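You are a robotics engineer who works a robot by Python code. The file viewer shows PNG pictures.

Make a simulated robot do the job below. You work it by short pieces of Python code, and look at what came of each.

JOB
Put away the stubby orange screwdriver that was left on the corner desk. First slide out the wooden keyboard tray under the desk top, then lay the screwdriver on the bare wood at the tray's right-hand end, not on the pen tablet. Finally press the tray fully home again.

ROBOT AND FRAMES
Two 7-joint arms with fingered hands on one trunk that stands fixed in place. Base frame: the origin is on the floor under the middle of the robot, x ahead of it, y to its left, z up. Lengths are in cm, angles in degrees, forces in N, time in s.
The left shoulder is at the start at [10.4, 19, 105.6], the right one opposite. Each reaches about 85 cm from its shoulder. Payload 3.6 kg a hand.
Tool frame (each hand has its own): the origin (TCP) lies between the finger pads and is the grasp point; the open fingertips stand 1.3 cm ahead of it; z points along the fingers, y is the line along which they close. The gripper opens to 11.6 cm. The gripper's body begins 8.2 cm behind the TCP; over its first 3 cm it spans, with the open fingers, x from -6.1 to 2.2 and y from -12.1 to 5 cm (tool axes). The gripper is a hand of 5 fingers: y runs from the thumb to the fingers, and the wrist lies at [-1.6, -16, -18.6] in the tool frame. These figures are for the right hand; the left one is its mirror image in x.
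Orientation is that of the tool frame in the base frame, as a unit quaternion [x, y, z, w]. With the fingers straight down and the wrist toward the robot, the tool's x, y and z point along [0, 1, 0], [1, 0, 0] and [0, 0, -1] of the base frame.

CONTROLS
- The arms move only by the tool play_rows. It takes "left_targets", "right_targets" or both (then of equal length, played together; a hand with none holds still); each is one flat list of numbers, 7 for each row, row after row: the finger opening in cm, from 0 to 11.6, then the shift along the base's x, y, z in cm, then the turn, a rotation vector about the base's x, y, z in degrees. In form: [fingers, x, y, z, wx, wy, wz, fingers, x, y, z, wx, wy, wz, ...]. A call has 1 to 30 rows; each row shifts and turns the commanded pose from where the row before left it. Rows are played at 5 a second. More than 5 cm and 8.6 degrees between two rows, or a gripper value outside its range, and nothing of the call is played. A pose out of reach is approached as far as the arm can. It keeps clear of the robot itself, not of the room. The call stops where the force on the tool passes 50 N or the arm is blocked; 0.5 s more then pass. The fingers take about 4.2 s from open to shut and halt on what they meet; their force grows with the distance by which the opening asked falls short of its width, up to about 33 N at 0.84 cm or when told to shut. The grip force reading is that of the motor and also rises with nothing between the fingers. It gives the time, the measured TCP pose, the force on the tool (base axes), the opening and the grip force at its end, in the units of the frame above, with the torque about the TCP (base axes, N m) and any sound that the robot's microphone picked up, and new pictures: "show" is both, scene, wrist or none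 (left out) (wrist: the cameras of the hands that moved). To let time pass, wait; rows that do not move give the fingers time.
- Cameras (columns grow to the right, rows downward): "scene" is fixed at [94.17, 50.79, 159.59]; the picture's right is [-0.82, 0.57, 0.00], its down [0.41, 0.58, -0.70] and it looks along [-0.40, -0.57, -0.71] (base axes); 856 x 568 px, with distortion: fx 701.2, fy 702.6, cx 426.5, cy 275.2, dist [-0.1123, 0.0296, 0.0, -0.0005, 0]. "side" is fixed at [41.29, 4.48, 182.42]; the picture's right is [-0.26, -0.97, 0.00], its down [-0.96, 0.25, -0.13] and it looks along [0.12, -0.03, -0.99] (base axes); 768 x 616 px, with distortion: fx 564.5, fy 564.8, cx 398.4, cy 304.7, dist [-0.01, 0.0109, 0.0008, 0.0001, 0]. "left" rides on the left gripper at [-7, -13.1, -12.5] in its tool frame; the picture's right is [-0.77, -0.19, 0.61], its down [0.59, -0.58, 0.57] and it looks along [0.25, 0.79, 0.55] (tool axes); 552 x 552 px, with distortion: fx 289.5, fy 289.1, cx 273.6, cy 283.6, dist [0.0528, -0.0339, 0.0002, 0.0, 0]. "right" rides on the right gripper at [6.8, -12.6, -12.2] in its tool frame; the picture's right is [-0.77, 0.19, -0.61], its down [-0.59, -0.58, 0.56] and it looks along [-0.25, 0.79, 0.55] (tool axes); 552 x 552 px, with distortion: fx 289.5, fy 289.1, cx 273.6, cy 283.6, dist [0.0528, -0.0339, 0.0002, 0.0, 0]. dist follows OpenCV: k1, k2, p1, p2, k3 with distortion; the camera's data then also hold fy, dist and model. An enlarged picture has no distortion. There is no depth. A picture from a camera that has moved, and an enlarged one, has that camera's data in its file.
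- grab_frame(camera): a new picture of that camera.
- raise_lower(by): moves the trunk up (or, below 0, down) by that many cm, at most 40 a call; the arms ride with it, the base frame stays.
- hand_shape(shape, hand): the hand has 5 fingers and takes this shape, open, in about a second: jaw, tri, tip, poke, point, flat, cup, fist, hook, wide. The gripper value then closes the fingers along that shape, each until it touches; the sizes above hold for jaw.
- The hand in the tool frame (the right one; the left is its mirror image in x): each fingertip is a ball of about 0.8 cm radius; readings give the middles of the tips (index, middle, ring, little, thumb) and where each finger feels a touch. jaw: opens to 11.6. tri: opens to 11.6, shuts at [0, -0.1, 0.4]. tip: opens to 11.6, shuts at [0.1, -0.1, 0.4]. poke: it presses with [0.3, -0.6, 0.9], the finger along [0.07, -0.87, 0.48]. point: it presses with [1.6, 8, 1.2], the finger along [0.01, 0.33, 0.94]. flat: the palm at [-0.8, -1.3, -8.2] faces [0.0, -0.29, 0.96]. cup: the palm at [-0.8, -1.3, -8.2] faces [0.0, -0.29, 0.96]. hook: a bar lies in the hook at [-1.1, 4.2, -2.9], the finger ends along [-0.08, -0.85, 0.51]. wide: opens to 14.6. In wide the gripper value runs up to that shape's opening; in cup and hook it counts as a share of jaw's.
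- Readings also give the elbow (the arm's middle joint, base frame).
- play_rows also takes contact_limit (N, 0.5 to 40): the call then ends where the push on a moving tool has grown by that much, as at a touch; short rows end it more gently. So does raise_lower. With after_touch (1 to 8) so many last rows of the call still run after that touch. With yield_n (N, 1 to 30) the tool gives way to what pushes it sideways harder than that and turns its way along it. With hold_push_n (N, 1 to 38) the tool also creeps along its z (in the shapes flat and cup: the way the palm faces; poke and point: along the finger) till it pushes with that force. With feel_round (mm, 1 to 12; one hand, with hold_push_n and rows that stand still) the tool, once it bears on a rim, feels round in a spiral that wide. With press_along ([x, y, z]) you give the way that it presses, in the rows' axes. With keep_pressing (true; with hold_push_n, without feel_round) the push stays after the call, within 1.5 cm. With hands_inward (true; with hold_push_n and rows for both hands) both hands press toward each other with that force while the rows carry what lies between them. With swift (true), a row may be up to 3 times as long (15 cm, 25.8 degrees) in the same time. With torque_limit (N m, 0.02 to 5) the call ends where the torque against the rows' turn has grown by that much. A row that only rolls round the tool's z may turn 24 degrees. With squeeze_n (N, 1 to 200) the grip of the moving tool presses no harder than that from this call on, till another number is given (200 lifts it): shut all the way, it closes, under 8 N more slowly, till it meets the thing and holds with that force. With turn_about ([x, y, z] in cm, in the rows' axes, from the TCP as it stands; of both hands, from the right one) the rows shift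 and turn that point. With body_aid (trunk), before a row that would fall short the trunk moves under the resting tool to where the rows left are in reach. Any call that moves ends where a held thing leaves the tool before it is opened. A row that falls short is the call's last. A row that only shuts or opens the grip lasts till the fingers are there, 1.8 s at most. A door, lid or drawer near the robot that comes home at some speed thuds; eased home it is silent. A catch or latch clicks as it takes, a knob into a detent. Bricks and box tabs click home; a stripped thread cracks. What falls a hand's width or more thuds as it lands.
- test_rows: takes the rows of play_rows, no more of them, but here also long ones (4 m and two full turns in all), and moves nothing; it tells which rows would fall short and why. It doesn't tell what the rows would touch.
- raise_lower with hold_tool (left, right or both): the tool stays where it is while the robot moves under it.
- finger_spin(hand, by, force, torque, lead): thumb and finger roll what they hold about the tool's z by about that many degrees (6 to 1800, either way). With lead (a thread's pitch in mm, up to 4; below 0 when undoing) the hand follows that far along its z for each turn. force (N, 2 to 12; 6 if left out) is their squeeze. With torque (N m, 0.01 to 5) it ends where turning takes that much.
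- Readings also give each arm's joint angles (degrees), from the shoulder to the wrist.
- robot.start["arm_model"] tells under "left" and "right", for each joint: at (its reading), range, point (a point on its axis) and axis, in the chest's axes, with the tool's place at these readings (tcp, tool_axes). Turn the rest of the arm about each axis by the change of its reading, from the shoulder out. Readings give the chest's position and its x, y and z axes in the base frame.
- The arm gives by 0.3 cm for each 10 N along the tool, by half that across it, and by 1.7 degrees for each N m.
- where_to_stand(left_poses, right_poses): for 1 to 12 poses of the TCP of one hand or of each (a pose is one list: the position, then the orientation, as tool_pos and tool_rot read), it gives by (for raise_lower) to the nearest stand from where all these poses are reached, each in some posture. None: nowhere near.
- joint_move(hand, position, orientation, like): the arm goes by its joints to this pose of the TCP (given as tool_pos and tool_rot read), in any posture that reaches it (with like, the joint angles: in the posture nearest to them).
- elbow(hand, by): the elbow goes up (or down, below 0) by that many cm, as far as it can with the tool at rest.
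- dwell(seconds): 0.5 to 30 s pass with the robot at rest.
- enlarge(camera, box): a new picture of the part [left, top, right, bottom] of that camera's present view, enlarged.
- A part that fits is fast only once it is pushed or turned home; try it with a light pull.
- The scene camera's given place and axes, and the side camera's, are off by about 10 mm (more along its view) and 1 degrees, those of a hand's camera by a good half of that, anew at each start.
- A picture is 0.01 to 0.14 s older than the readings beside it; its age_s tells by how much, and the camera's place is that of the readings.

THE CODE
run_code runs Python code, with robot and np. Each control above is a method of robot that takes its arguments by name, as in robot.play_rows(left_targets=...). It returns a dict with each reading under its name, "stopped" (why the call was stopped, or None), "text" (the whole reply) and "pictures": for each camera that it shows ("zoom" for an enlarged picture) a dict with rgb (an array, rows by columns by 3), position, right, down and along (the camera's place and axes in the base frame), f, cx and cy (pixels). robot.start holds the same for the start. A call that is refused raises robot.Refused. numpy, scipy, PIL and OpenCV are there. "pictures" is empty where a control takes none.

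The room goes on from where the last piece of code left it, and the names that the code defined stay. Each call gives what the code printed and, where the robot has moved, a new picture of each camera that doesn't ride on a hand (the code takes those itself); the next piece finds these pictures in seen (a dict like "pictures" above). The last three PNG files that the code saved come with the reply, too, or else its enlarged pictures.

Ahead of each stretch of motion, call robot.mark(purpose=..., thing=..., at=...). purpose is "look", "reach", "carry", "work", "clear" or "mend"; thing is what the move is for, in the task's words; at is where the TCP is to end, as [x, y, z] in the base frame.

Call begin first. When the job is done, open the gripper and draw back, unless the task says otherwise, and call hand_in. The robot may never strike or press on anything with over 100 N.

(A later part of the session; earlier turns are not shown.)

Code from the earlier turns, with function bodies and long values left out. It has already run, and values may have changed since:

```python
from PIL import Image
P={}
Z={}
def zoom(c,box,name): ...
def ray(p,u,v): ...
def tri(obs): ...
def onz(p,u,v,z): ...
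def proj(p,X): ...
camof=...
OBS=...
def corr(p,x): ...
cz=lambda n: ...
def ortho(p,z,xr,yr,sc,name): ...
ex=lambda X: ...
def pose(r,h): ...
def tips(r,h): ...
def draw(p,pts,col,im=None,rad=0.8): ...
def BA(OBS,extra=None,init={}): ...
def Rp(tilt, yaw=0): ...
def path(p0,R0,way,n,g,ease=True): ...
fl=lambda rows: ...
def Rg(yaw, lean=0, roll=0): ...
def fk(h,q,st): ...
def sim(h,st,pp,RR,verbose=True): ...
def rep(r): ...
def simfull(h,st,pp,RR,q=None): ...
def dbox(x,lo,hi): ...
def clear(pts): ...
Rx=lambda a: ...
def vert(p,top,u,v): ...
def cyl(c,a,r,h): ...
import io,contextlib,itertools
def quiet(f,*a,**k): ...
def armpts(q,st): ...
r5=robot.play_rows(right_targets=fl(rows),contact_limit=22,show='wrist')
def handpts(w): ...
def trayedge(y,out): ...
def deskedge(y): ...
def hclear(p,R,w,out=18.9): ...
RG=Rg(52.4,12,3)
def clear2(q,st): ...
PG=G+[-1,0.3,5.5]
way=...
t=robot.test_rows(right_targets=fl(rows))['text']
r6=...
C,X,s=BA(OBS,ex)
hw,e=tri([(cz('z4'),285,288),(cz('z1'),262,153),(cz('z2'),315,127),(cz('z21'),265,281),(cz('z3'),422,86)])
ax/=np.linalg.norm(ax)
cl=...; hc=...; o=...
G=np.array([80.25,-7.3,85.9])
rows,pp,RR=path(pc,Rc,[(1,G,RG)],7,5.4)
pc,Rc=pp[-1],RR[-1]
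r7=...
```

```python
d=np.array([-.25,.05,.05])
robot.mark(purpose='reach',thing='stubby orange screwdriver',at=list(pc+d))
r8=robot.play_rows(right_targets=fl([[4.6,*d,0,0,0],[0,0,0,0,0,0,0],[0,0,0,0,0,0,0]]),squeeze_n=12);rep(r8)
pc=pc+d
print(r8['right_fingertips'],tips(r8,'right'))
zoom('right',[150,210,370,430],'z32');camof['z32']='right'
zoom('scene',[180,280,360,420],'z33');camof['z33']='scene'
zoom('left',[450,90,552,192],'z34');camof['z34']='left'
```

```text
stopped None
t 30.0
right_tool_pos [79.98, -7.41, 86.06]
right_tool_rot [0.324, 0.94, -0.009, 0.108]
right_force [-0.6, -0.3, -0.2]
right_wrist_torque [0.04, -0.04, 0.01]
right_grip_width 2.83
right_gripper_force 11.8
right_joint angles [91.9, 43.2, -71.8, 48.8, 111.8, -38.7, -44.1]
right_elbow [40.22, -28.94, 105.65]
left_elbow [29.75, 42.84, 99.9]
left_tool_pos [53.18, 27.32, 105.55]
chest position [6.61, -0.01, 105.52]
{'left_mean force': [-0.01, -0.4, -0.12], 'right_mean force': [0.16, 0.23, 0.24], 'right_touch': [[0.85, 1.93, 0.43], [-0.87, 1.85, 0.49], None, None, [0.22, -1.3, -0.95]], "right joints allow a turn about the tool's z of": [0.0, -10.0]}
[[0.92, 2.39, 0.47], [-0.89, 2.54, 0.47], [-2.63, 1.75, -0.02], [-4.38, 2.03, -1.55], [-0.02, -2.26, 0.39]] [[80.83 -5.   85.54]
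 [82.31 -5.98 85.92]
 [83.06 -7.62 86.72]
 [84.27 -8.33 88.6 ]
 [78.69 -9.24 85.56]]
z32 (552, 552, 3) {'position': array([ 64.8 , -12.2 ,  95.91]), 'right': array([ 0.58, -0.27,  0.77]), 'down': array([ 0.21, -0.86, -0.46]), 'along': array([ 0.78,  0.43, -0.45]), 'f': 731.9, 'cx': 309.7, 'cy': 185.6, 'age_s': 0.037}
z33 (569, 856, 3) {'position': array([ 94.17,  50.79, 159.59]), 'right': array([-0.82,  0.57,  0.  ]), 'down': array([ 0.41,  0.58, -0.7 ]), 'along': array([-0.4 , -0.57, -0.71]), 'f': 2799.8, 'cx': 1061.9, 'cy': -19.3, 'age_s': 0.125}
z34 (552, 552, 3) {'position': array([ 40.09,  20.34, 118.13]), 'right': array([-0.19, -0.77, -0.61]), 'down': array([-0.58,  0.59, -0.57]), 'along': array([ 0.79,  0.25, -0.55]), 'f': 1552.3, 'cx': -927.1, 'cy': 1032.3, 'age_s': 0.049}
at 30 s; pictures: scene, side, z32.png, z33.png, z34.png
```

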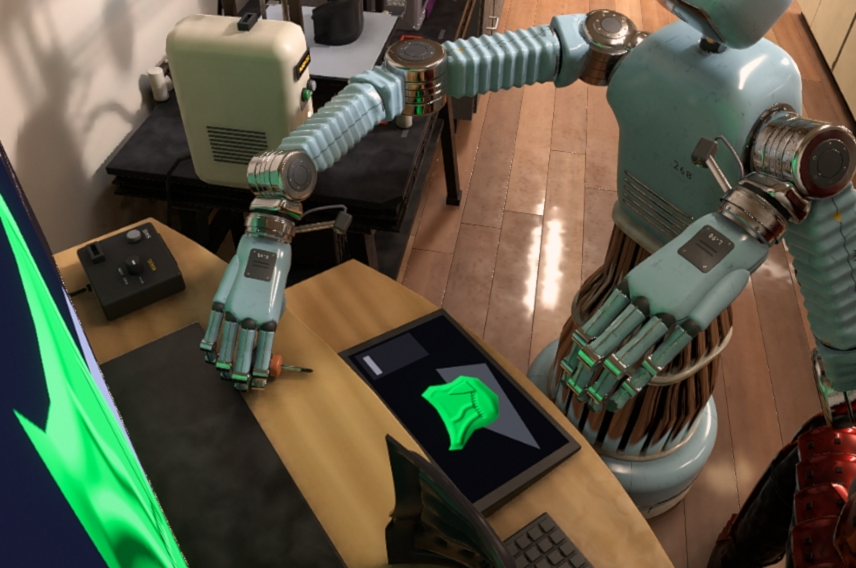

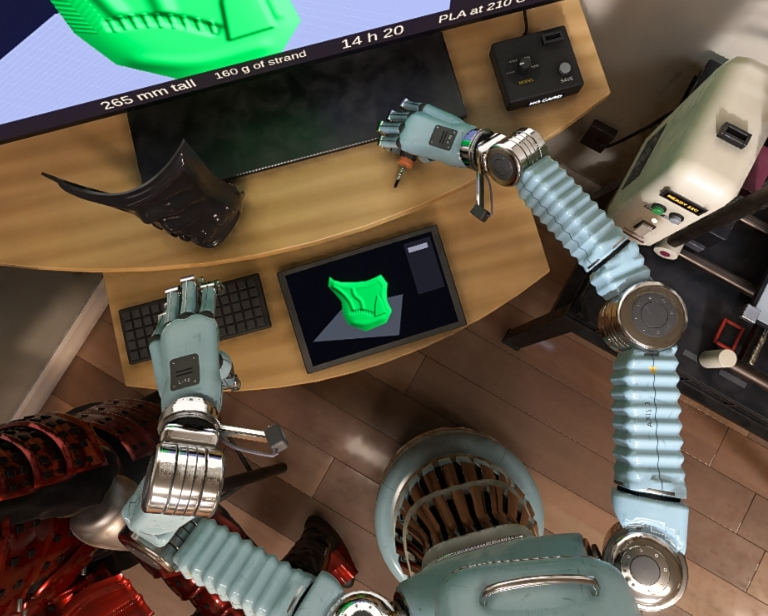

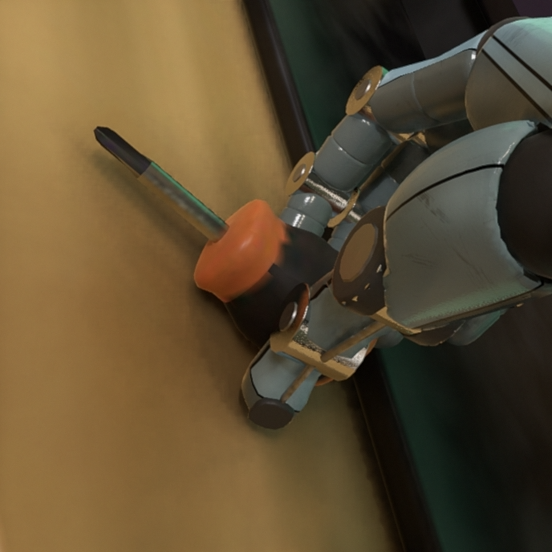

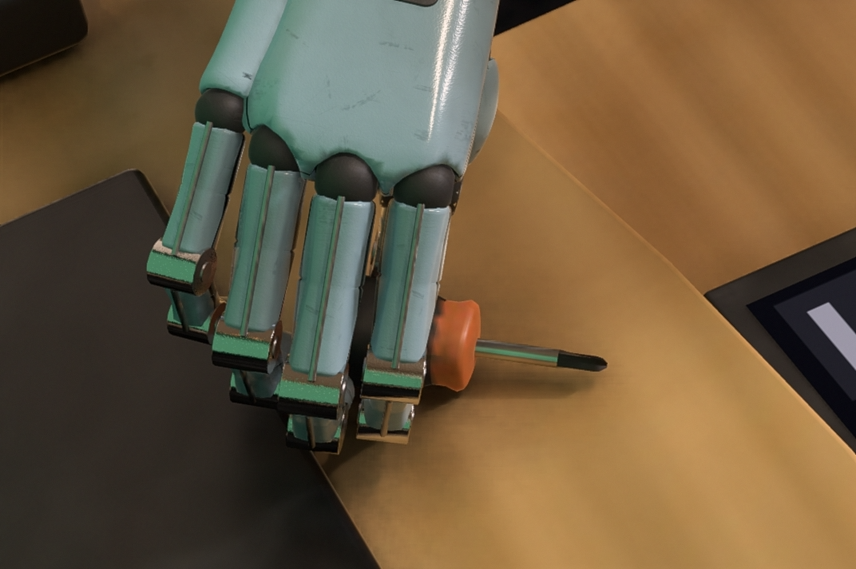

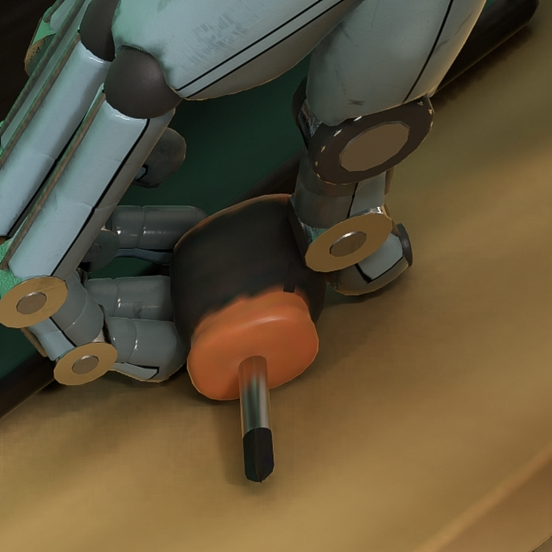

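```python
L=np.array([62.5,-20.0,75.65]);RL=Rg(36,12,3)
rows,pp,RR=path(pc,Rc,[(.17,pc+[-1.2,-.3,3.5],RG),(.58,[65.3,-17.5,88],Rg(39,12,3)),(.75,[62.8,-19.6,83.3],Rg(36.5,12,3)),(1,L+[0,0,.8],RL)],20,0)
o=simfull('right',r8,pp,RR);cl=np.array([clear2(x[0],r8) for x in o]);hc=np.array([hclear(p,R,3.4) for p,R in zip(pp,RR)])
print(cl.min(0),hc[:,2].round(1),o[-1][0]);print(np.array(pp).round(1))
t=robot.test_rows(right_targets=fl(rows))['text'];print(t)
if t.startswith('every') and cl.min()>3:
    robot.mark(purpose='carry',thing='stubby orange screwdriver',at=list(L))
    r9=robot.play_rows(right_targets=fl(rows));rep(r9)
    pc,Rc=pp[-1],RR[-1]
    zoom('right',[150,210,370,430],'z35');camof['z35']='right'
    zoom('scene',[260,230,440,370],'z36');camof['z36']='scene'
```

```text
max step 3.11 2.64
[ 6.57 10.72 12.06  7.9   7.38  4.26] [0.3 0.7 1.5 2.7 3.7 3.8 3.8 3.6 3.5 3.2 3.8 4.7 5.1 5.  4.8 4.7 4.5 4.2
 3.9 3.9 3.9] [ 73.6   79.83 -81.   108.84  36.88 -22.92  42.92]
[[ 80.   -7.2  86. ]
 [ 80.   -7.3  86.3]
 [ 79.9  -7.3  87.1]
 [ 79.6  -7.3  88.3]
 [ 79.1  -7.5  89.3]
 [ 78.3  -7.8  89.4]
 [ 76.7  -8.8  89.4]
 [ 74.6 -10.3  89.2]
 [ 72.2 -12.1  89.1]
 [ 69.7 -14.   88.8]
 [ 67.5 -15.7  88.5]
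 [ 65.8 -17.1  88.1]
 [ 64.5 -18.1  87.4]
 [ 63.5 -19.   85.7]
 [ 62.9 -19.5  83.7]
 [ 62.7 -19.7  82. ]
 [ 62.6 -19.9  80.4]
 [ 62.5 -19.9  78.8]
 [ 62.5 -20.   77.6]
 [ 62.5 -20.   76.8]
 [ 62.5 -20.   76.4]]
every row is in reach
right fingertips at the last pose, as now bent (base frame): [[64.0, -18.1, 75.9], [65.1, -19.5, 76.3], [65.4, -21.3, 77.1], [66.3, -22.3, 79.1], [60.7, -21.5, 76.0]]
stopped None
t 34.4
right_tool_pos [62.4, -20.09, 76.44]
right_tool_rot [0.455, 0.884, -0.024, 0.104]
right_force [-0.3, 0.4, -0.5]
right_wrist_torque [-0.01, 0.03, 0.01]
right_grip_width 2.83
right_gripper_force 11.9
right_joint angles [76.3, 80.5, -84.1, 109.0, 36.0, -21.9, 45.0]
right_elbow [27.4, -45.23, 106.4]
left_elbow [29.75, 42.84, 99.9]
left_tool_pos [53.16, 27.31, 105.55]
chest position [6.6, -0.04, 105.23]
{'right_touch': [[0.76, 1.88, 0.45], [-1.05, 1.84, 0.46], None, None, [0.23, -1.39, -0.98]], "right joints allow a turn about the tool's z of": [160.0, 0.0]}
z35 (552, 552, 3) {'position': array([ 46.38, -20.42,  86.33]), 'right': array([ 0.49, -0.42,  0.76]), 'down': array([-0.04, -0.89, -0.46]), 'along': array([ 0.87,  0.19, -0.45]), 'f': 731.9, 'cx': 309.7, 'cy': 185.6, 'age_s': 0.035}
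z36 (569, 856, 3) {'position': array([ 94.17,  50.79, 159.59]), 'right': array([-0.82,  0.57,  0.  ]), 'down': array([ 0.41,  0.58, -0.7 ]), 'along': array([-0.4 , -0.57, -0.71]), 'f': 2831.1, 'cx': 739.4, 'cy': 183.2, 'age_s': 0.123}
at 34 s; pictures: scene, side, z35.png, z36.png
```

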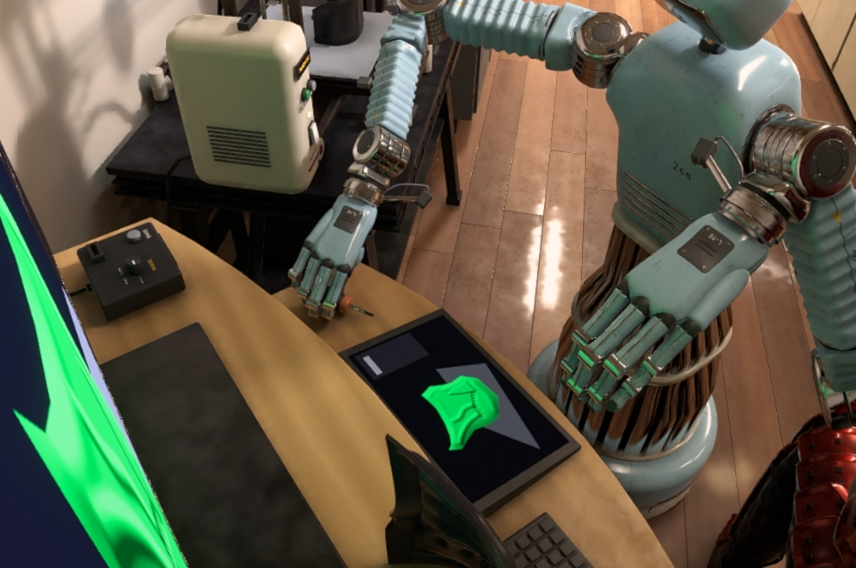

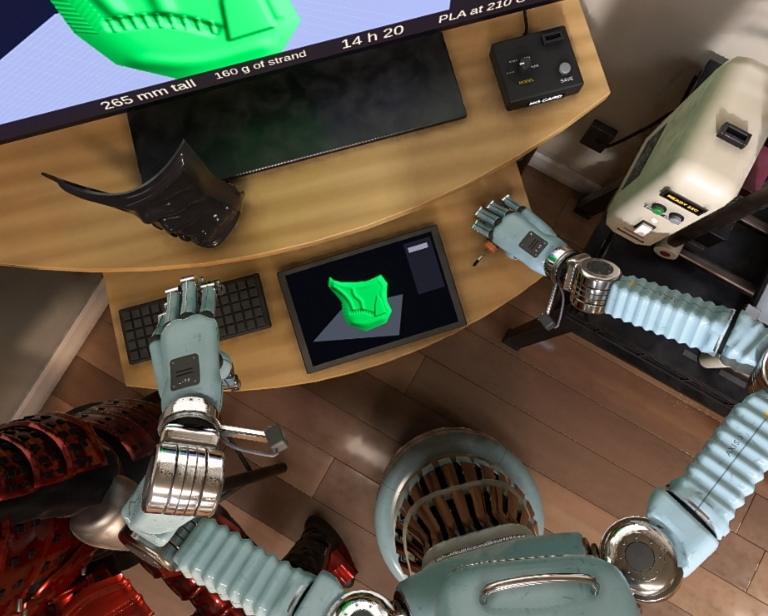

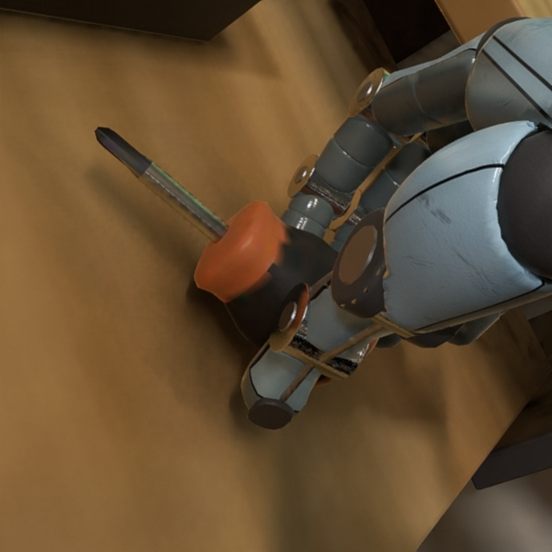

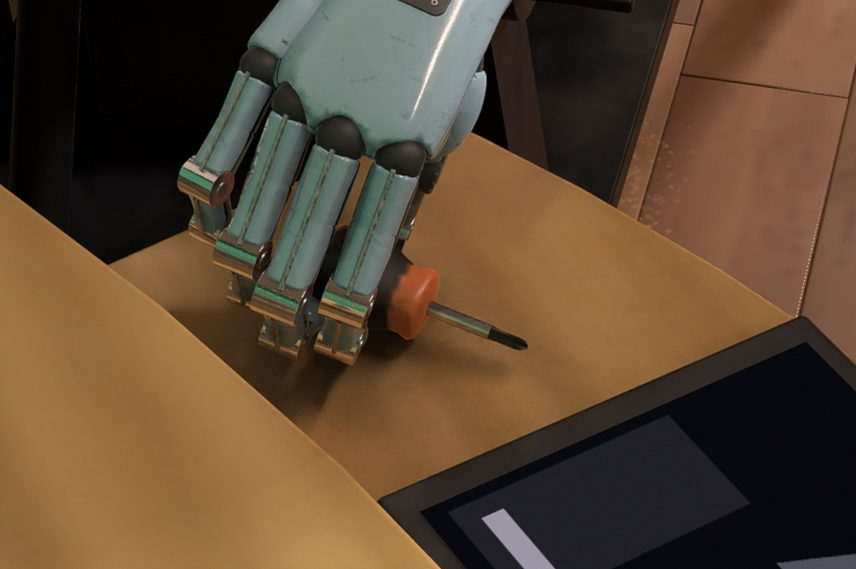

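```python
robot.mark(purpose='carry',thing='stubby orange screwdriver',at=list(L))
r10=robot.play_rows(right_targets=fl([[0,0,0,-.25,0,0,0]]*2+[[0,0,0,-.13,0,0,0]]*6),contact_limit=2.5);rep(r10)
if r10['stopped'] is not None and r10['right_tool_pos'][2]<76.1:
    robot.mark(purpose='clear',thing='stubby orange screwdriver',at=r10['right_tool_pos'])
    r11=robot.play_rows(right_targets=fl([[w,0,0,0,0,0,0] for w in (3.2,3.6,4.1,5.4)]));rep(r11)
zoom('right',[150,210,370,430],'z37');camof['z37']='right'
zoom('scene',[260,230,440,370],'z38');camof['z38']='scene'
```

```text
stopped stopped in row 7 (right hand): the force on the tool changed by as much as was asked; the commanded pose now lies on the row's line, as far along as the tool got
t 36.2
right_tool_pos [62.52, -20.16, 75.78]
right_tool_rot [0.455, 0.884, -0.024, 0.104]
right_force [1.1, -0.3, -1.8]
right_wrist_torque [-0.02, -0.03, 0.05]
right_grip_width 2.81
right_gripper_force 12.2
right_joint angles [74.9, 79.8, -83.4, 108.3, 34.7, -21.7, 45.5]
right_elbow [27.8, -45.31, 106.0]
left_elbow [29.75, 42.84, 99.9]
left_tool_pos [53.17, 27.31, 105.54]
chest position [6.61, -0.04, 105.23]
{'right_touch': [[0.79, 1.87, 0.48], [-1.04, 1.94, 0.5], None, None, [0.21, -1.25, -0.88]], "right joints allow a turn about the tool's z of": [90.0, -10.0], 'stopped in row 7 (right hand)': "the force on the tool changed by as much as was asked; the commanded pose now lies on the row's line, as far along as the tool got"}
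stopped None
t 37.5
right_tool_pos [62.56, -20.1, 75.73]
right_tool_rot [0.455, 0.884, -0.024, 0.104]
right_force [-0.2, -0.3, 1.6]
right_wrist_torque [-0.01, 0.03, -0.04]
right_grip_width 5.4
right_gripper_force 0.0
right_joint angles [74.7, 79.7, -83.3, 108.4, 34.5, -21.8, 45.6]
right_elbow [27.99, -45.32, 105.87]
left_elbow [29.75, 42.84, 99.9]
left_tool_pos [53.16, 27.32, 105.54]
chest position [6.6, -0.03, 105.23]
{'left_mean force': [0.04, 0.07, -0.08], 'right_mean force': [-0.14, 0.0, 0.29], 'right_touch': [None, None, None, None, [0.23, -3.66, 1.29]], "right joints allow a turn about the tool's z of": [90.0, -10.0]}
z37 (552, 552, 3) {'position': array([ 46.33, -20.41,  85.61]), 'right': array([ 0.49, -0.42,  0.76]), 'down': array([-0.04, -0.89, -0.46]), 'along': array([ 0.87,  0.19, -0.45]), 'f': 731.9, 'cx': 309.7, 'cy': 185.6, 'age_s': 0.037}
z38 (569, 856, 3) {'position': array([ 94.17,  50.79, 159.59]), 'right': array([-0.82,  0.57,  0.  ]), 'down': array([ 0.41,  0.58, -0.7 ]), 'along': array([-0.4 , -0.57, -0.71]), 'f': 2831.1, 'cx': 739.4, 'cy': 183.2, 'age_s': 0.092}
at 38 s; pictures: scene, side, z37.png, z38.png
```

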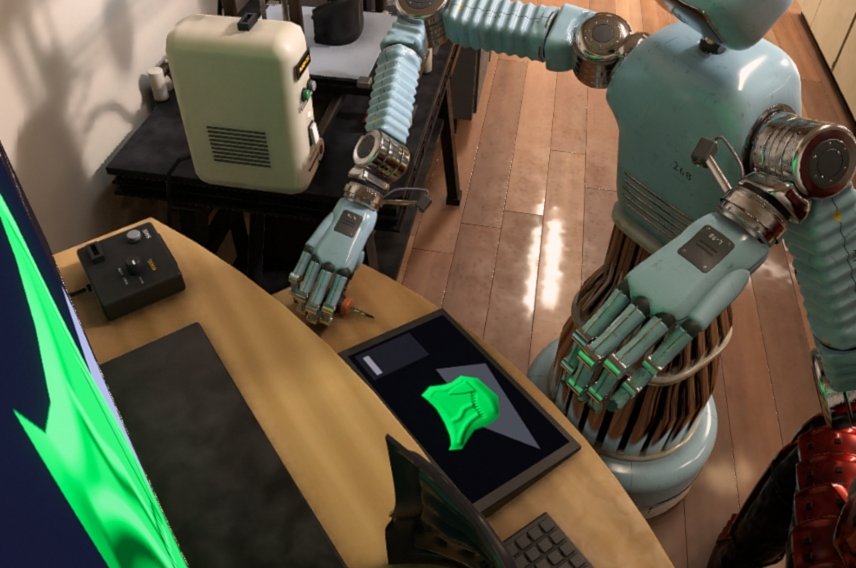

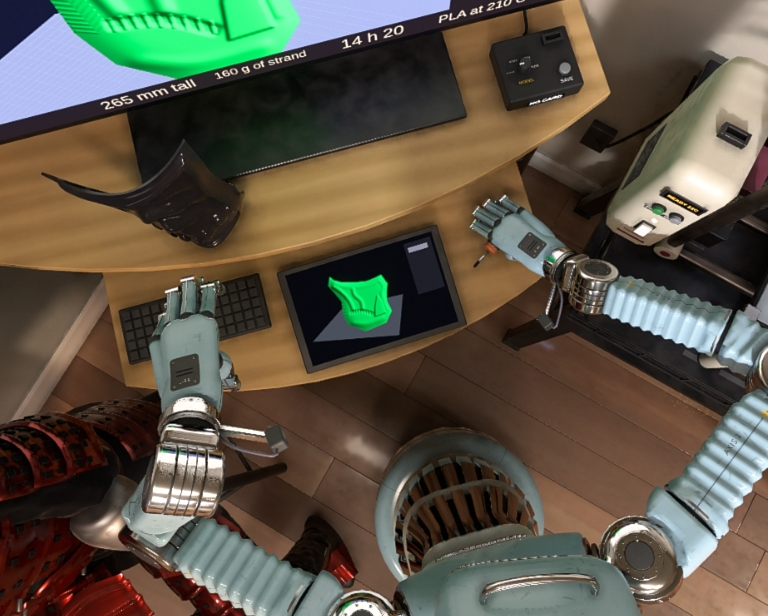

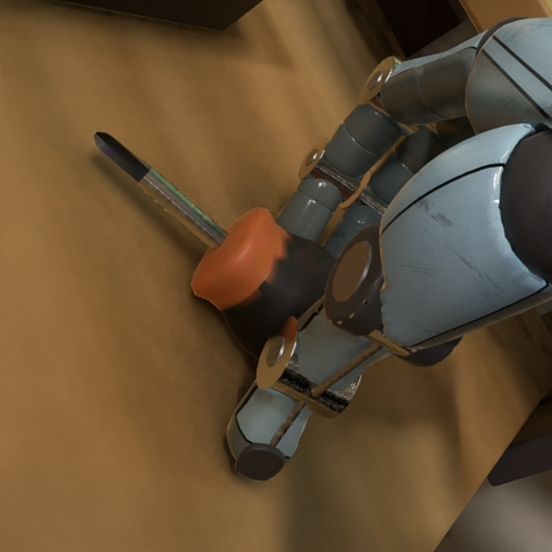

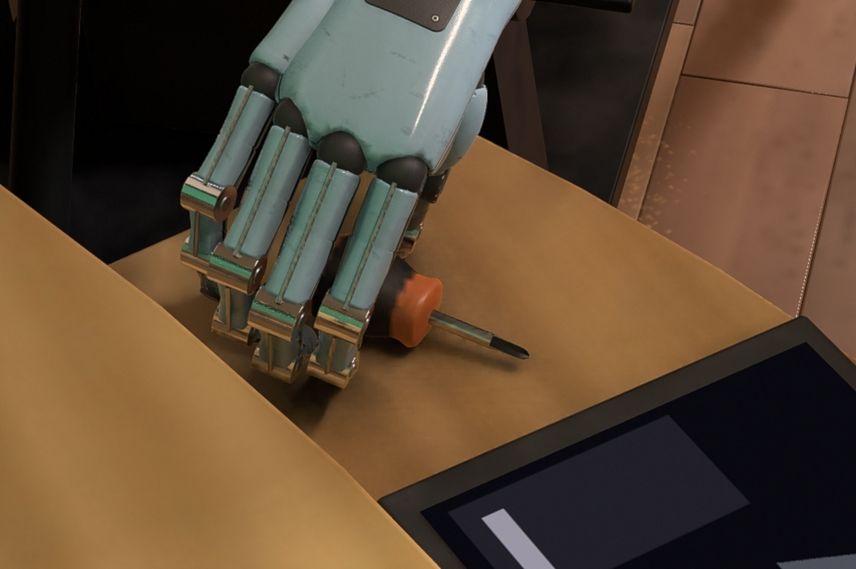

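```python
pc,Rc=pose(r11,'right');pc=np.array([62.5,-20.05,75.7]);Rc=RL
tp,e=tri([(cz('z37'),97,135),(cz('z38'),528,356)]);jn,e2_=tri([(cz('z37'),219,243),(cz('z38'),432,317)]);print(tp,e,jn,e2_)
axs=(jn-tp)/np.linalg.norm(jn-tp)
SD=np.array([list(jn+axs*s)+[r] for s,r in [(-4.2,.3),(-3,.3),(-2,.3),(-1,.3),(.8,1.5),(2,1.7),(3,1.8),(3.9,1.85)]])
def sclear(p,R,w):
    H=handpts(w);x=p+R.apply(H[:,:3]);return (np.linalg.norm(x[:,None]-SD[None,:,:3],axis=2)-H[:,3:4]-SD[None,:,3]).min()
res=[]
for y2,t2,yw2,t3,ywf,tf in itertools.product([-15,-18],[58,68],[15,25],[42,48],[8,14],[42]):
    PP=np.array([44,-15.3,69.8])
    way=[(.18,pc+[-.8,.3,4.6],Rg(36,11,5)),(.5,[53.5,y2,81],Rg(yw2,5,90-t2)),(.76,[46.5,-15.3,76.3],Rp(t3,ywf)),(1,PP,Rp(tf,ywf))]
    rows,pp,RR=quiet(path,pc,Rc,way,22,5.4)
    o=simfull('right',r11,pp,RR);cl=np.array([clear2(x[0],r11) for x in o]);hc=np.array([hclear(p,R,5.4,18.6) for p,R in zip(pp,RR)])
    Q=np.array([x[0] for x in o])
    res.append((round(cl.min(),2) if max(x[2] for x in o)<.1 else -9,(y2,t2,yw2,t3,ywf,tf),cl.min(0).round(1),hc[4:].min(0).round(1),min(sclear(p,R,5.4) for p,R in zip(pp,RR)).round(1),o[-1][0].round(),o[-1][1][3].round(),Q[:,3].max().round(),abs(np.diff(Q,axis=0)).max().round()))
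res.sort(key=lambda x:-x[0])
for x in res[:24]: print(*x)
```

```text
[ 58.51 -13.96  74.68] [0.03 0.03] [ 60.82 -17.48  75.13] [0.03 0.03]
4.51 (-15, 68, 25, 42, 8, 42) [4.5 5.8 5.3 4.6 7.1 5.3] [ 1.4  3.2  4.2 14.9] 0.9 [  9.  55. -63. 118. -89. -66. 120.] [ 10. -43.  85.] 140.0 17.0
4.45 (-15, 68, 25, 48, 14, 42) [4.5 5.9 6.  4.6 7.1 5.3] [ 1.5  3.1  4.2 14.9] 0.9 [  8.  59. -62. 117. -93. -61. 127.] [ 10. -45.  86.] 140.0 14.0
4.31 (-15, 68, 25, 42, 14, 42) [4.3 5.9 6.1 4.8 7.1 5.3] [ 1.5  3.1  4.2 14.9] 0.9 [  8.  59. -61. 117. -93. -60. 127.] [ 10. -44.  86.] 139.0 18.0
4.09 (-15, 68, 25, 48, 8, 42) [4.6 6.  5.3 4.1 7.1 5.3] [ 1.4  3.2  4.2 14.9] 0.9 [  9.  56. -64. 118. -89. -67. 120.] [ 10. -43.  85.] 141.0 13.0
4.0 (-18, 68, 15, 42, 14, 42) [4.4 5.8 4.9 4.  7.1 5.3] [ 1.5  3.1  4.2 14.9] 0.9 [ 15.  61. -71. 117. -90. -67. 126.] [ 13. -45.  87.] 141.0 18.0
3.9 (-18, 68, 15, 48, 14, 42) [4.5 6.  5.1 3.9 7.1 5.3] [ 1.5  3.   4.2 14.9] 0.9 [ 15.  61. -71. 117. -90. -67. 126.] [ 13. -45.  87.] 142.0 13.0
3.53 (-18, 68, 15, 48, 8, 42) [4.6 5.3 4.5 3.5 7.1 5.3] [ 1.4  3.2  4.2 14.9] 0.9 [ 16.  58. -72. 118. -86. -73. 120.] [ 13. -44.  86.] 142.0 13.0
3.46 (-15, 58, 15, 42, 14, 42) [4.8 4.9 4.8 3.5 7.1 5.3] [ 1.5  3.1  4.2 14.9] 0.9 [ 12.  60. -66. 117. -91. -64. 127.] [ 11. -45.  87.] 138.0 14.0
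3.45 (-15, 58, 15, 48, 14, 42) [4.8 4.8 4.7 3.5 7.1 5.3] [ 1.4  3.   4.2 14.9] 0.9 [ 11.  60. -65. 117. -92. -64. 127.] [ 11. -45.  87.] 139.0 15.0
3.45 (-18, 68, 25, 48, 8, 42) [3.5 6.3 5.9 4.7 7.1 5.3] [ 1.4  3.2  4.2 14.9] 0.9 [  7.  55. -61. 118. -90. -64. 120.] [  9. -43.  84.] 140.0 12.0
3.41 (-18, 68, 15, 42, 8, 42) [4.6 5.2 4.4 3.4 7.1 5.3] [ 1.4  3.2  4.2 14.9] 0.9 [ 16.  58. -72. 118. -86. -73. 120.] [ 13. -44.  86.] 142.0 17.0
3.4 (-15, 58, 15, 48, 8, 42) [4.6 4.7 4.8 3.4 7.1 5.3] [ 1.4  3.2  4.2 14.9] 0.9 [ 11.  56. -66. 118. -88. -69. 120.] [ 11. -44.  85.] 139.0 15.0
3.31 (-18, 68, 25, 48, 14, 42) [3.3 6.3 6.3 5.2 7.1 5.3] [ 1.5  3.1  4.2 14.9] 0.9 [  6.  58. -58. 117. -95. -58. 127.] [  9. -44.  86.] 139.0 13.0
3.3 (-15, 58, 15, 42, 8, 42) [4.7 4.8 4.7 3.3 7.1 5.3] [ 1.4  3.2  4.2 14.9] 0.9 [ 12.  57. -67. 118. -88. -69. 120.] [ 11. -44.  85.] 139.0 15.0
3.26 (-18, 68, 25, 42, 8, 42) [3.3 6.3 5.9 5.6 7.1 5.3] [ 1.4  3.2  4.2 14.9] 0.9 [  6.  54. -60. 117. -91. -63. 120.] [  9. -43.  84.] 139.0 16.0
3.22 (-15, 68, 15, 42, 14, 42) [4.7 5.2 4.7 3.2 7.1 5.3] [ 1.5  3.1  4.2 14.9] 0.9 [ 17.  62. -73. 117. -89. -69. 126.] [ 13. -45.  87.] 142.0 18.0
3.21 (-15, 68, 15, 48, 14, 42) [4.8 5.2 4.8 3.2 7.1 5.3] [ 1.5  3.   4.2 14.9] 0.9 [ 17.  62. -73. 117. -89. -68. 126.] [ 13. -45.  87.] 142.0 14.0
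3.19 (-15, 58, 25, 42, 8, 42) [3.2 4.6 5.7 3.9 7.1 5.3] [ 1.4  3.2  4.2 14.9] 0.9 [ -1.  50. -50. 117. -95. -55. 120.] [  5. -42.  83.] 136.0 15.0
3.19 (-15, 58, 25, 48, 8, 42) [3.2 4.5 5.5 3.7 7.1 5.3] [ 1.4  3.2  4.2 14.9] 0.9 [ -0.  50. -51. 117. -94. -56. 120.] [  5. -42.  83.] 137.0 16.0
3.19 (-15, 58, 25, 48, 14, 42) [3.2 4.6 5.5 3.8 7.1 5.3] [ 1.4  3.   4.2 14.9] 0.9 [ -1.  54. -49. 116. -99. -51. 128.] [  6. -43.  85.] 137.0 16.0
3.18 (-15, 58, 25, 42, 14, 42) [3.2 4.7 5.6 4.  7.1 5.3] [ 1.5  3.1  4.2 14.9] 0.9 [ -1.  54. -49. 116. -99. -51. 128.] [  6. -43.  85.] 135.0 15.0
3.11 (-18, 68, 25, 42, 14, 42) [3.1 6.2 6.7 5.5 7.1 5.3] [ 1.5  3.1  4.2 14.9] 0.9 [  6.  58. -58. 117. -95. -58. 127.] [  9. -44.  86.] 138.0 17.0
3.07 (-15, 68, 15, 48, 8, 42) [4.4 4.7 4.2 3.1 7.1 5.3] [ 1.4  3.2  4.2 14.9] 0.9 [ 18.  58. -74. 118. -86. -74. 120.] [ 14. -44.  86.] 143.0 13.0
3.06 (-18, 58, 15, 42, 8, 42) [3.1 5.4 5.3 4.2 7.1 5.3] [ 1.4  3.2  4.2 14.9] 0.9 [  9.  56. -64. 118. -89. -67. 120.] [ 10. -43.  85.] 138.0 16.0
at 38 s; pictures: none, as the robot has not moved
```

```python
for y2,t2,yw2,t3,ywf,tf,yf in [(-15,68,25,45,13,42,-15.3),(-15,65,25,45,12,42,-14.3),(-14,63,25,45,10,42,-14),(-13,62,25,45,10,42,-13.8),(-13,60,25,45,8,42,-13.8)]:
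    PP=np.array([44,yf,69.8]);RP=Rp(tf,ywf)
    way=[(.18,pc+[-.8,.3,4.6],Rg(36,11,5)),(.5,[53.5,y2,81],Rg(yw2,5,90-t2)),(.76,[46.3,yf,76.3],Rp(t3,ywf)),(1,PP,RP)]
    rows,pp,RR=quiet(path,pc,Rc,way,22,5.4)
    ext=[PP+[d,0,0] for d in np.arange(1,21,1.)]
    o=simfull('right',r11,list(pp)+ext,RR+[RP]*len(ext));cl=np.array([clear2(x[0],r11) for x in o])
    print(cl[:23].min(0),cl[23:].min(0),o[-1][0].round(),o[-1][1][[3,5]].round())
    print(robot.test_rows(right_targets=fl(np.vstack([rows,[5.4,21,0,0,0,0,0]])))['text'][:200])
```

```text
[4.43 5.97 5.97 4.64 7.12 5.34] [ 1.44  4.12  4.12  6.25 11.78 12.13] [ 32.  49. -56.  91. -82. -45. 134.] [[ 22. -39.  84.]
 [ 40. -22.  70.]]
every row is in reach
right fingertips at the last pose, as now bent (base frame): [[67.4, -14.0, 72.0], [67.7, -15.8, 72.1], [67.8, -17.5, 72.4], [67.3, -19.4, 73.7], [63.0, -15.9, 66.8]]
[4.34 5.59 5.66 4.6  7.12 5.34] [ 2.17  5.03  5.03  7.73 13.14 13.17] [ 31.  46. -54.  91. -81. -44. 130.] [[ 21. -39.  83.]
 [ 40. -21.  70.]]
every row is in reach
right fingertips at the last pose, as now bent (base frame): [[67.4, -13.1, 72.0], [67.7, -14.9, 72.1], [67.8, -16.6, 72.4], [67.2, -18.4, 73.7], [63.0, -14.8, 66.8]]
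[4.74 5.18 5.43 4.02 7.12 5.34] [ 2.55  5.55  5.55  8.55 13.91 13.7 ] [ 30.  44. -53.  92. -79. -46. 127.] [[ 21. -38.  83.]
 [ 40. -20.  70.]]
every row is in reach
right fingertips at the last pose, as now bent (base frame): [[67.4, -12.9, 72.0], [67.7, -14.6, 72.1], [67.7, -16.4, 72.4], [67.1, -18.2, 73.7], [62.9, -14.5, 66.8]]
[5.39 4.86 5.26 3.74 7.12 5.34] [ 2.58  5.58  5.58  8.6  13.96 13.88] [ 31.  44. -53.  92. -79. -46. 126.] [[ 21. -38.  82.]
 [ 40. -20.  70.]]
every row is in reach
right fingertips at the last pose, as now bent (base frame): [[67.4, -12.7, 72.0], [67.7, -14.4, 72.1], [67.7, -16.2, 72.4], [67.1, -18.0, 73.7], [62.9, -14.3, 66.8]]
[5.13 4.74 5.16 3.95 7.12 5.34] [ 3.4   6.43  6.43  9.87 15.16 14.14] [ 29.  42. -51.  92. -78. -46. 123.] [[ 21. -37.  82.]
 [ 40. -19.  70.]]
every row is in reach
right fingertips at the last pose, as now bent (base frame): [[67.5, -12.7, 72.0], [67.6, -14.5, 72.1], [67.6, -16.3, 72.4], [66.9, -18.1, 73.7], [62.9, -14.2, 66.8]]
at 38 s; pictures: scene, side
```

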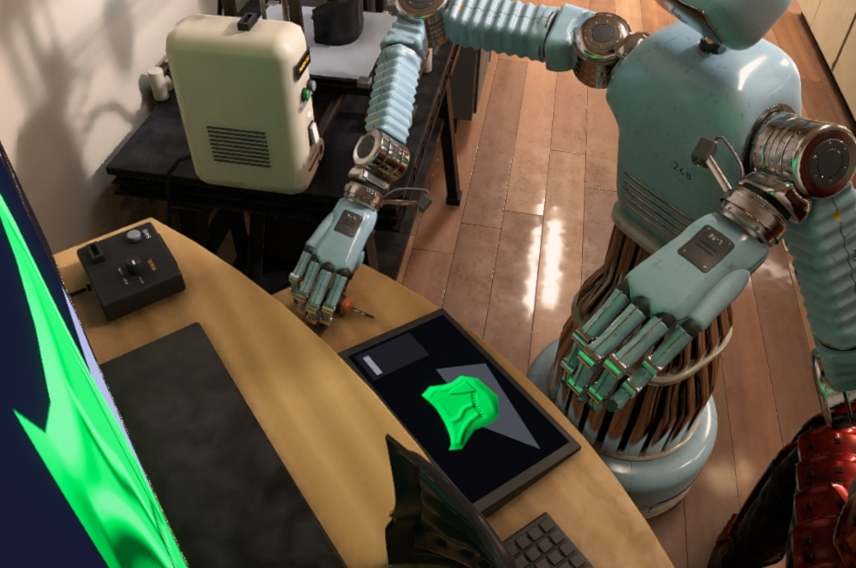

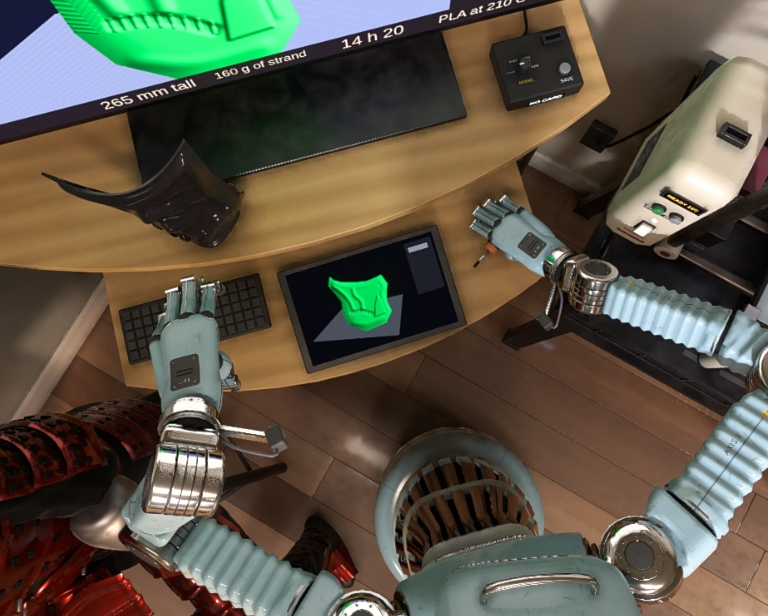

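```python
y2,t2,yw2,t3,ywf,tf,yf=(-14,60,25,44,6,40,-13.9)
PP=np.array([44,yf,69.7]);RP=Rp(tf,ywf)
way=[(.18,pc+[-.8,.3,4.6],Rg(36,11,5)),(.5,[53.5,y2,81],Rg(yw2,5,90-t2)),(.76,[46.3,yf,76.3],Rp(t3,ywf+2)),(1,PP,RP)]
rows,pp,RR=path(pc,Rc,way,20,5.4)
ext=[PP+[d,0,0] for d in np.arange(1,21,1.)]
o=simfull('right',r11,list(pp)+ext,RR+[RP]*len(ext));cl=np.array([clear2(x[0],r11) for x in o]);hc=np.array([hclear(p,R,5.4,18.6) for p,R in zip(pp,RR)])
sc=min(sclear(p,R,5.4) for p,R in zip(pp,RR))
print(cl[:21].min(0),cl[21:].min(0),hc[3:].min(0),sc)
t=robot.test_rows(right_targets=fl(np.vstack([rows,[5.4,21,0,0,0,0,0]])))['text'];print(t)
if t.startswith('every') and cl.min()>3 and hc[3:].min()>.8 and sc>.6:
    robot.mark(purpose='reach',thing='wooden keyboard tray',at=list(PP))
    r12=robot.play_rows(right_targets=fl(rows));rep(r12)
    pc,Rc=pp[-1],RR[-1]
    zoom('right',[150,210,370,430],'z39');camof['z39']='right'
    zoom('scene',[280,230,480,370],'z40');camof['z40']='scene'
    zoom('side',[400,190,600,370],'z41');camof['z41']='side'
```

```text
max step 2.36 6.22
[4.27 4.89 5.44 4.   7.12 5.34] [ 4.5   7.7   7.7  11.47 16.68 14.46] [ 1.18  2.07  3.91 14.52] 0.8667446473918399
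every row is in reach
right fingertips at the last pose, as now bent (base frame): [[67.4, -12.9, 72.0], [67.5, -14.7, 72.1], [67.5, -16.4, 72.4], [66.6, -18.2, 73.7], [63.0, -14.2, 66.6]]
stopped None
t 41.8
right_tool_pos [43.88, -14.06, 69.61]
right_tool_rot [0.605, 0.676, 0.312, 0.282]
right_force [0.3, -0.3, 0.3]
right_wrist_torque [0.02, 0.01, -0.04]
right_grip_width 5.4
right_gripper_force 0.0
right_joint angles [2.6, 47.8, -55.6, 115.2, -95.2, -61.2, 118.4]
right_elbow [6.54, -40.61, 82.44]
left_elbow [29.75, 42.84, 99.9]
left_tool_pos [53.15, 27.32, 105.55]
chest position [6.56, 0.0, 105.37]
{"right joints allow a turn about the tool's z of": [90.0, -130.0]}
z39 (552, 552, 3) {'position': array([25.72, -9.  , 67.86]), 'right': array([-0.26, -0.8 ,  0.54]), 'down': array([ 0.12, -0.58, -0.8 ]), 'along': array([ 0.96, -0.14,  0.25]), 'f': 731.9, 'cx': 309.7, 'cy': 185.6, 'age_s': 0.048}
z40 (569, 856, 3) {'position': array([ 94.17,  50.79, 159.59]), 'right': array([-0.82,  0.57,  0.  ]), 'down': array([ 0.41,  0.58, -0.7 ]), 'along': array([-0.4 , -0.57, -0.71]), 'f': 2836.4, 'cx': 617.7, 'cy': 183.2, 'age_s': 0.103}
z41 (614, 768, 3) {'position': array([ 41.29,   4.48, 182.42]), 'right': array([-0.26, -0.97,  0.  ]), 'down': array([-0.96,  0.25, -0.13]), 'along': array([ 0.12, -0.03, -0.99]), 'f': 1925.1, 'cx': 36.9, 'cy': 391.7, 'age_s': 0.123}
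at 42 s; pictures: scene, side, z39.png, z40.png, z41.png
```

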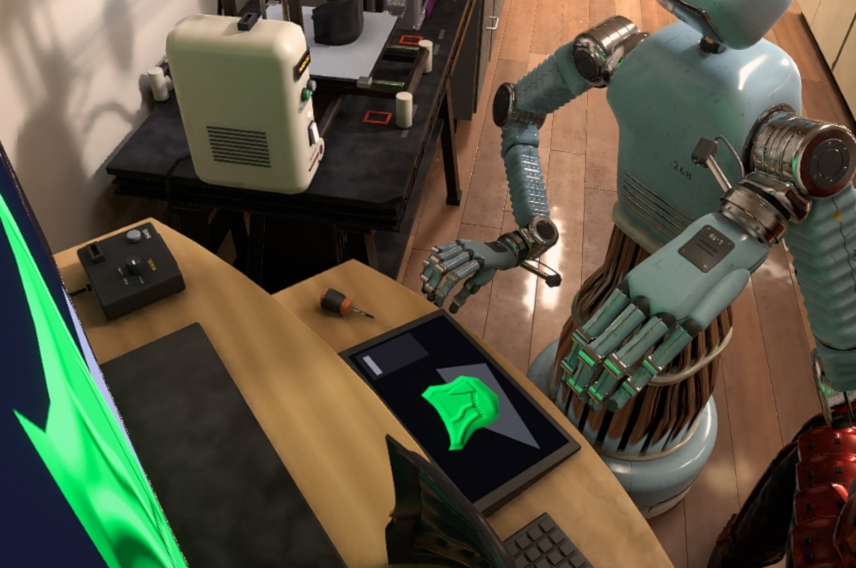

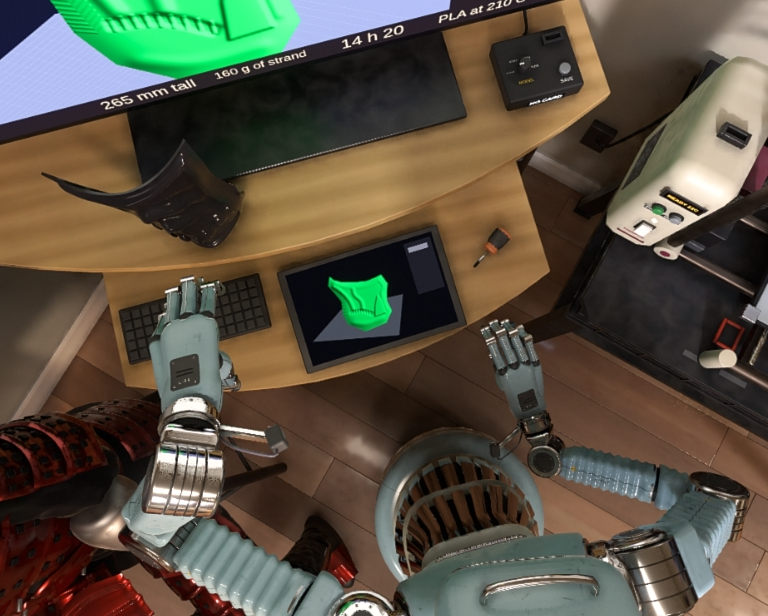

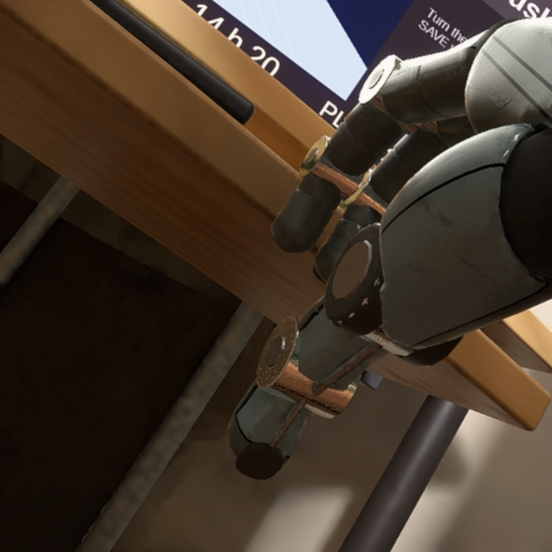

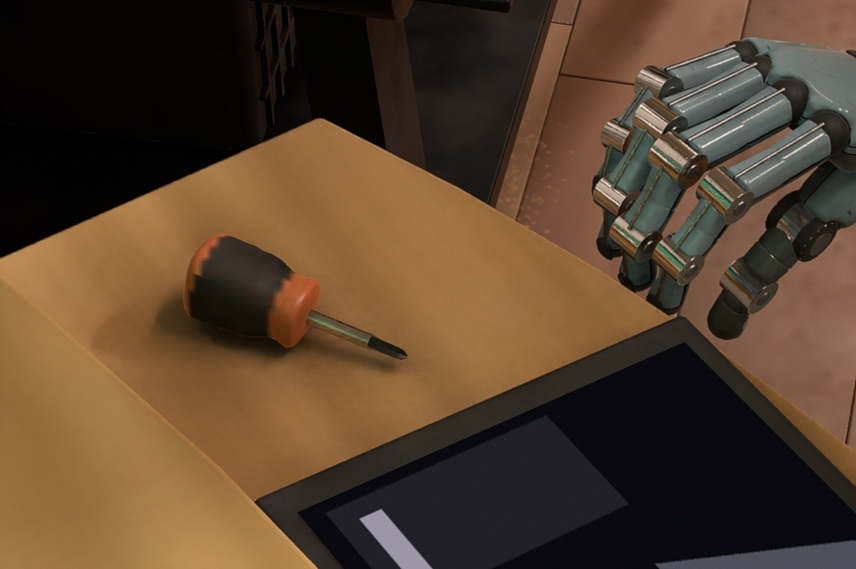

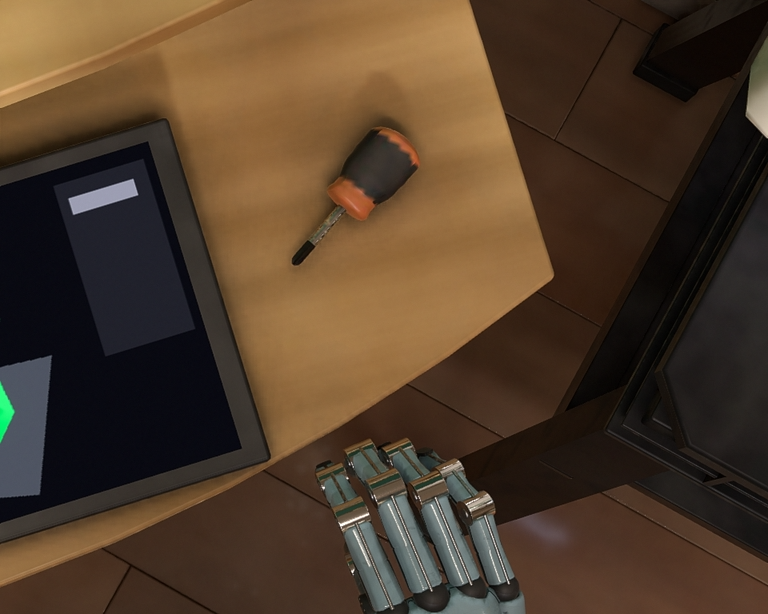

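```python
robot.mark(purpose='work',thing='wooden keyboard tray',at=[64.3,-13.9,69.7])
steps=[.4]*4+[1.5]*11+[.5,.4]+[.28]*10
print(sum(steps))
r13=robot.play_rows(right_targets=fl([[5.4,d,0,0,0,0,0] for d in steps]),contact_limit=15,show='wrist');rep(r13)
zoom('side',[340,100,560,280],'z42');camof['z42']='side'
Image.fromarray(np.hstack([Z['z1']['rgb'],Z['z42']['rgb']])).save('a.png')
Image.fromarray(r13['pictures']['right']['rgb']).save('r.png')
l13=robot.grab_frame(camera='left')['pictures']['left'];Image.fromarray(np.hstack([P['left']['rgb'],l13['rgb']])).save('l.png')
```

```text
21.8
stopped stopped in row 25 (right hand): the force on the tool changed by as much as was asked; the commanded pose now lies on the row's line, as far along as the tool got
t 51.8
right_tool_pos [64.21, -14.02, 69.79]
right_tool_rot [0.602, 0.674, 0.318, 0.286]
right_force [-7.4, -0.3, -0.7]
right_wrist_torque [0.04, -0.17, 0.11]
right_grip_width 5.41
right_gripper_force 0.0
right_joint angles [27.8, 39.3, -49.1, 89.0, -83.6, -47.2, 125.4]
right_elbow [20.05, -35.94, 80.63]
left_elbow [29.75, 42.84, 99.9]
left_tool_pos [53.13, 27.36, 105.58]
chest position [6.53, -0.03, 105.21]
{'right_touch': [[1.43, 4.23, 0.71], None, None, None, None], "right joints allow a turn about the tool's z of": [290.0, -130.0], 'stopped in row 25 (right hand)': "the force on the tool changed by as much as was asked; the commanded pose now lies on the row's line, as far along as the tool got"}
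z42 (614, 768, 3) {'position': array([ 41.29,   4.48, 182.42]), 'right': array([-0.26, -0.97,  0.  ]), 'down': array([-0.96,  0.25, -0.13]), 'along': array([ 0.12, -0.03, -0.99]), 'f': 1921.6, 'cx': 208.0, 'cy': 698.3, 'age_s': 0.098}
at 52 s; pictures: scene, side, a.png, r.png, l.png
```

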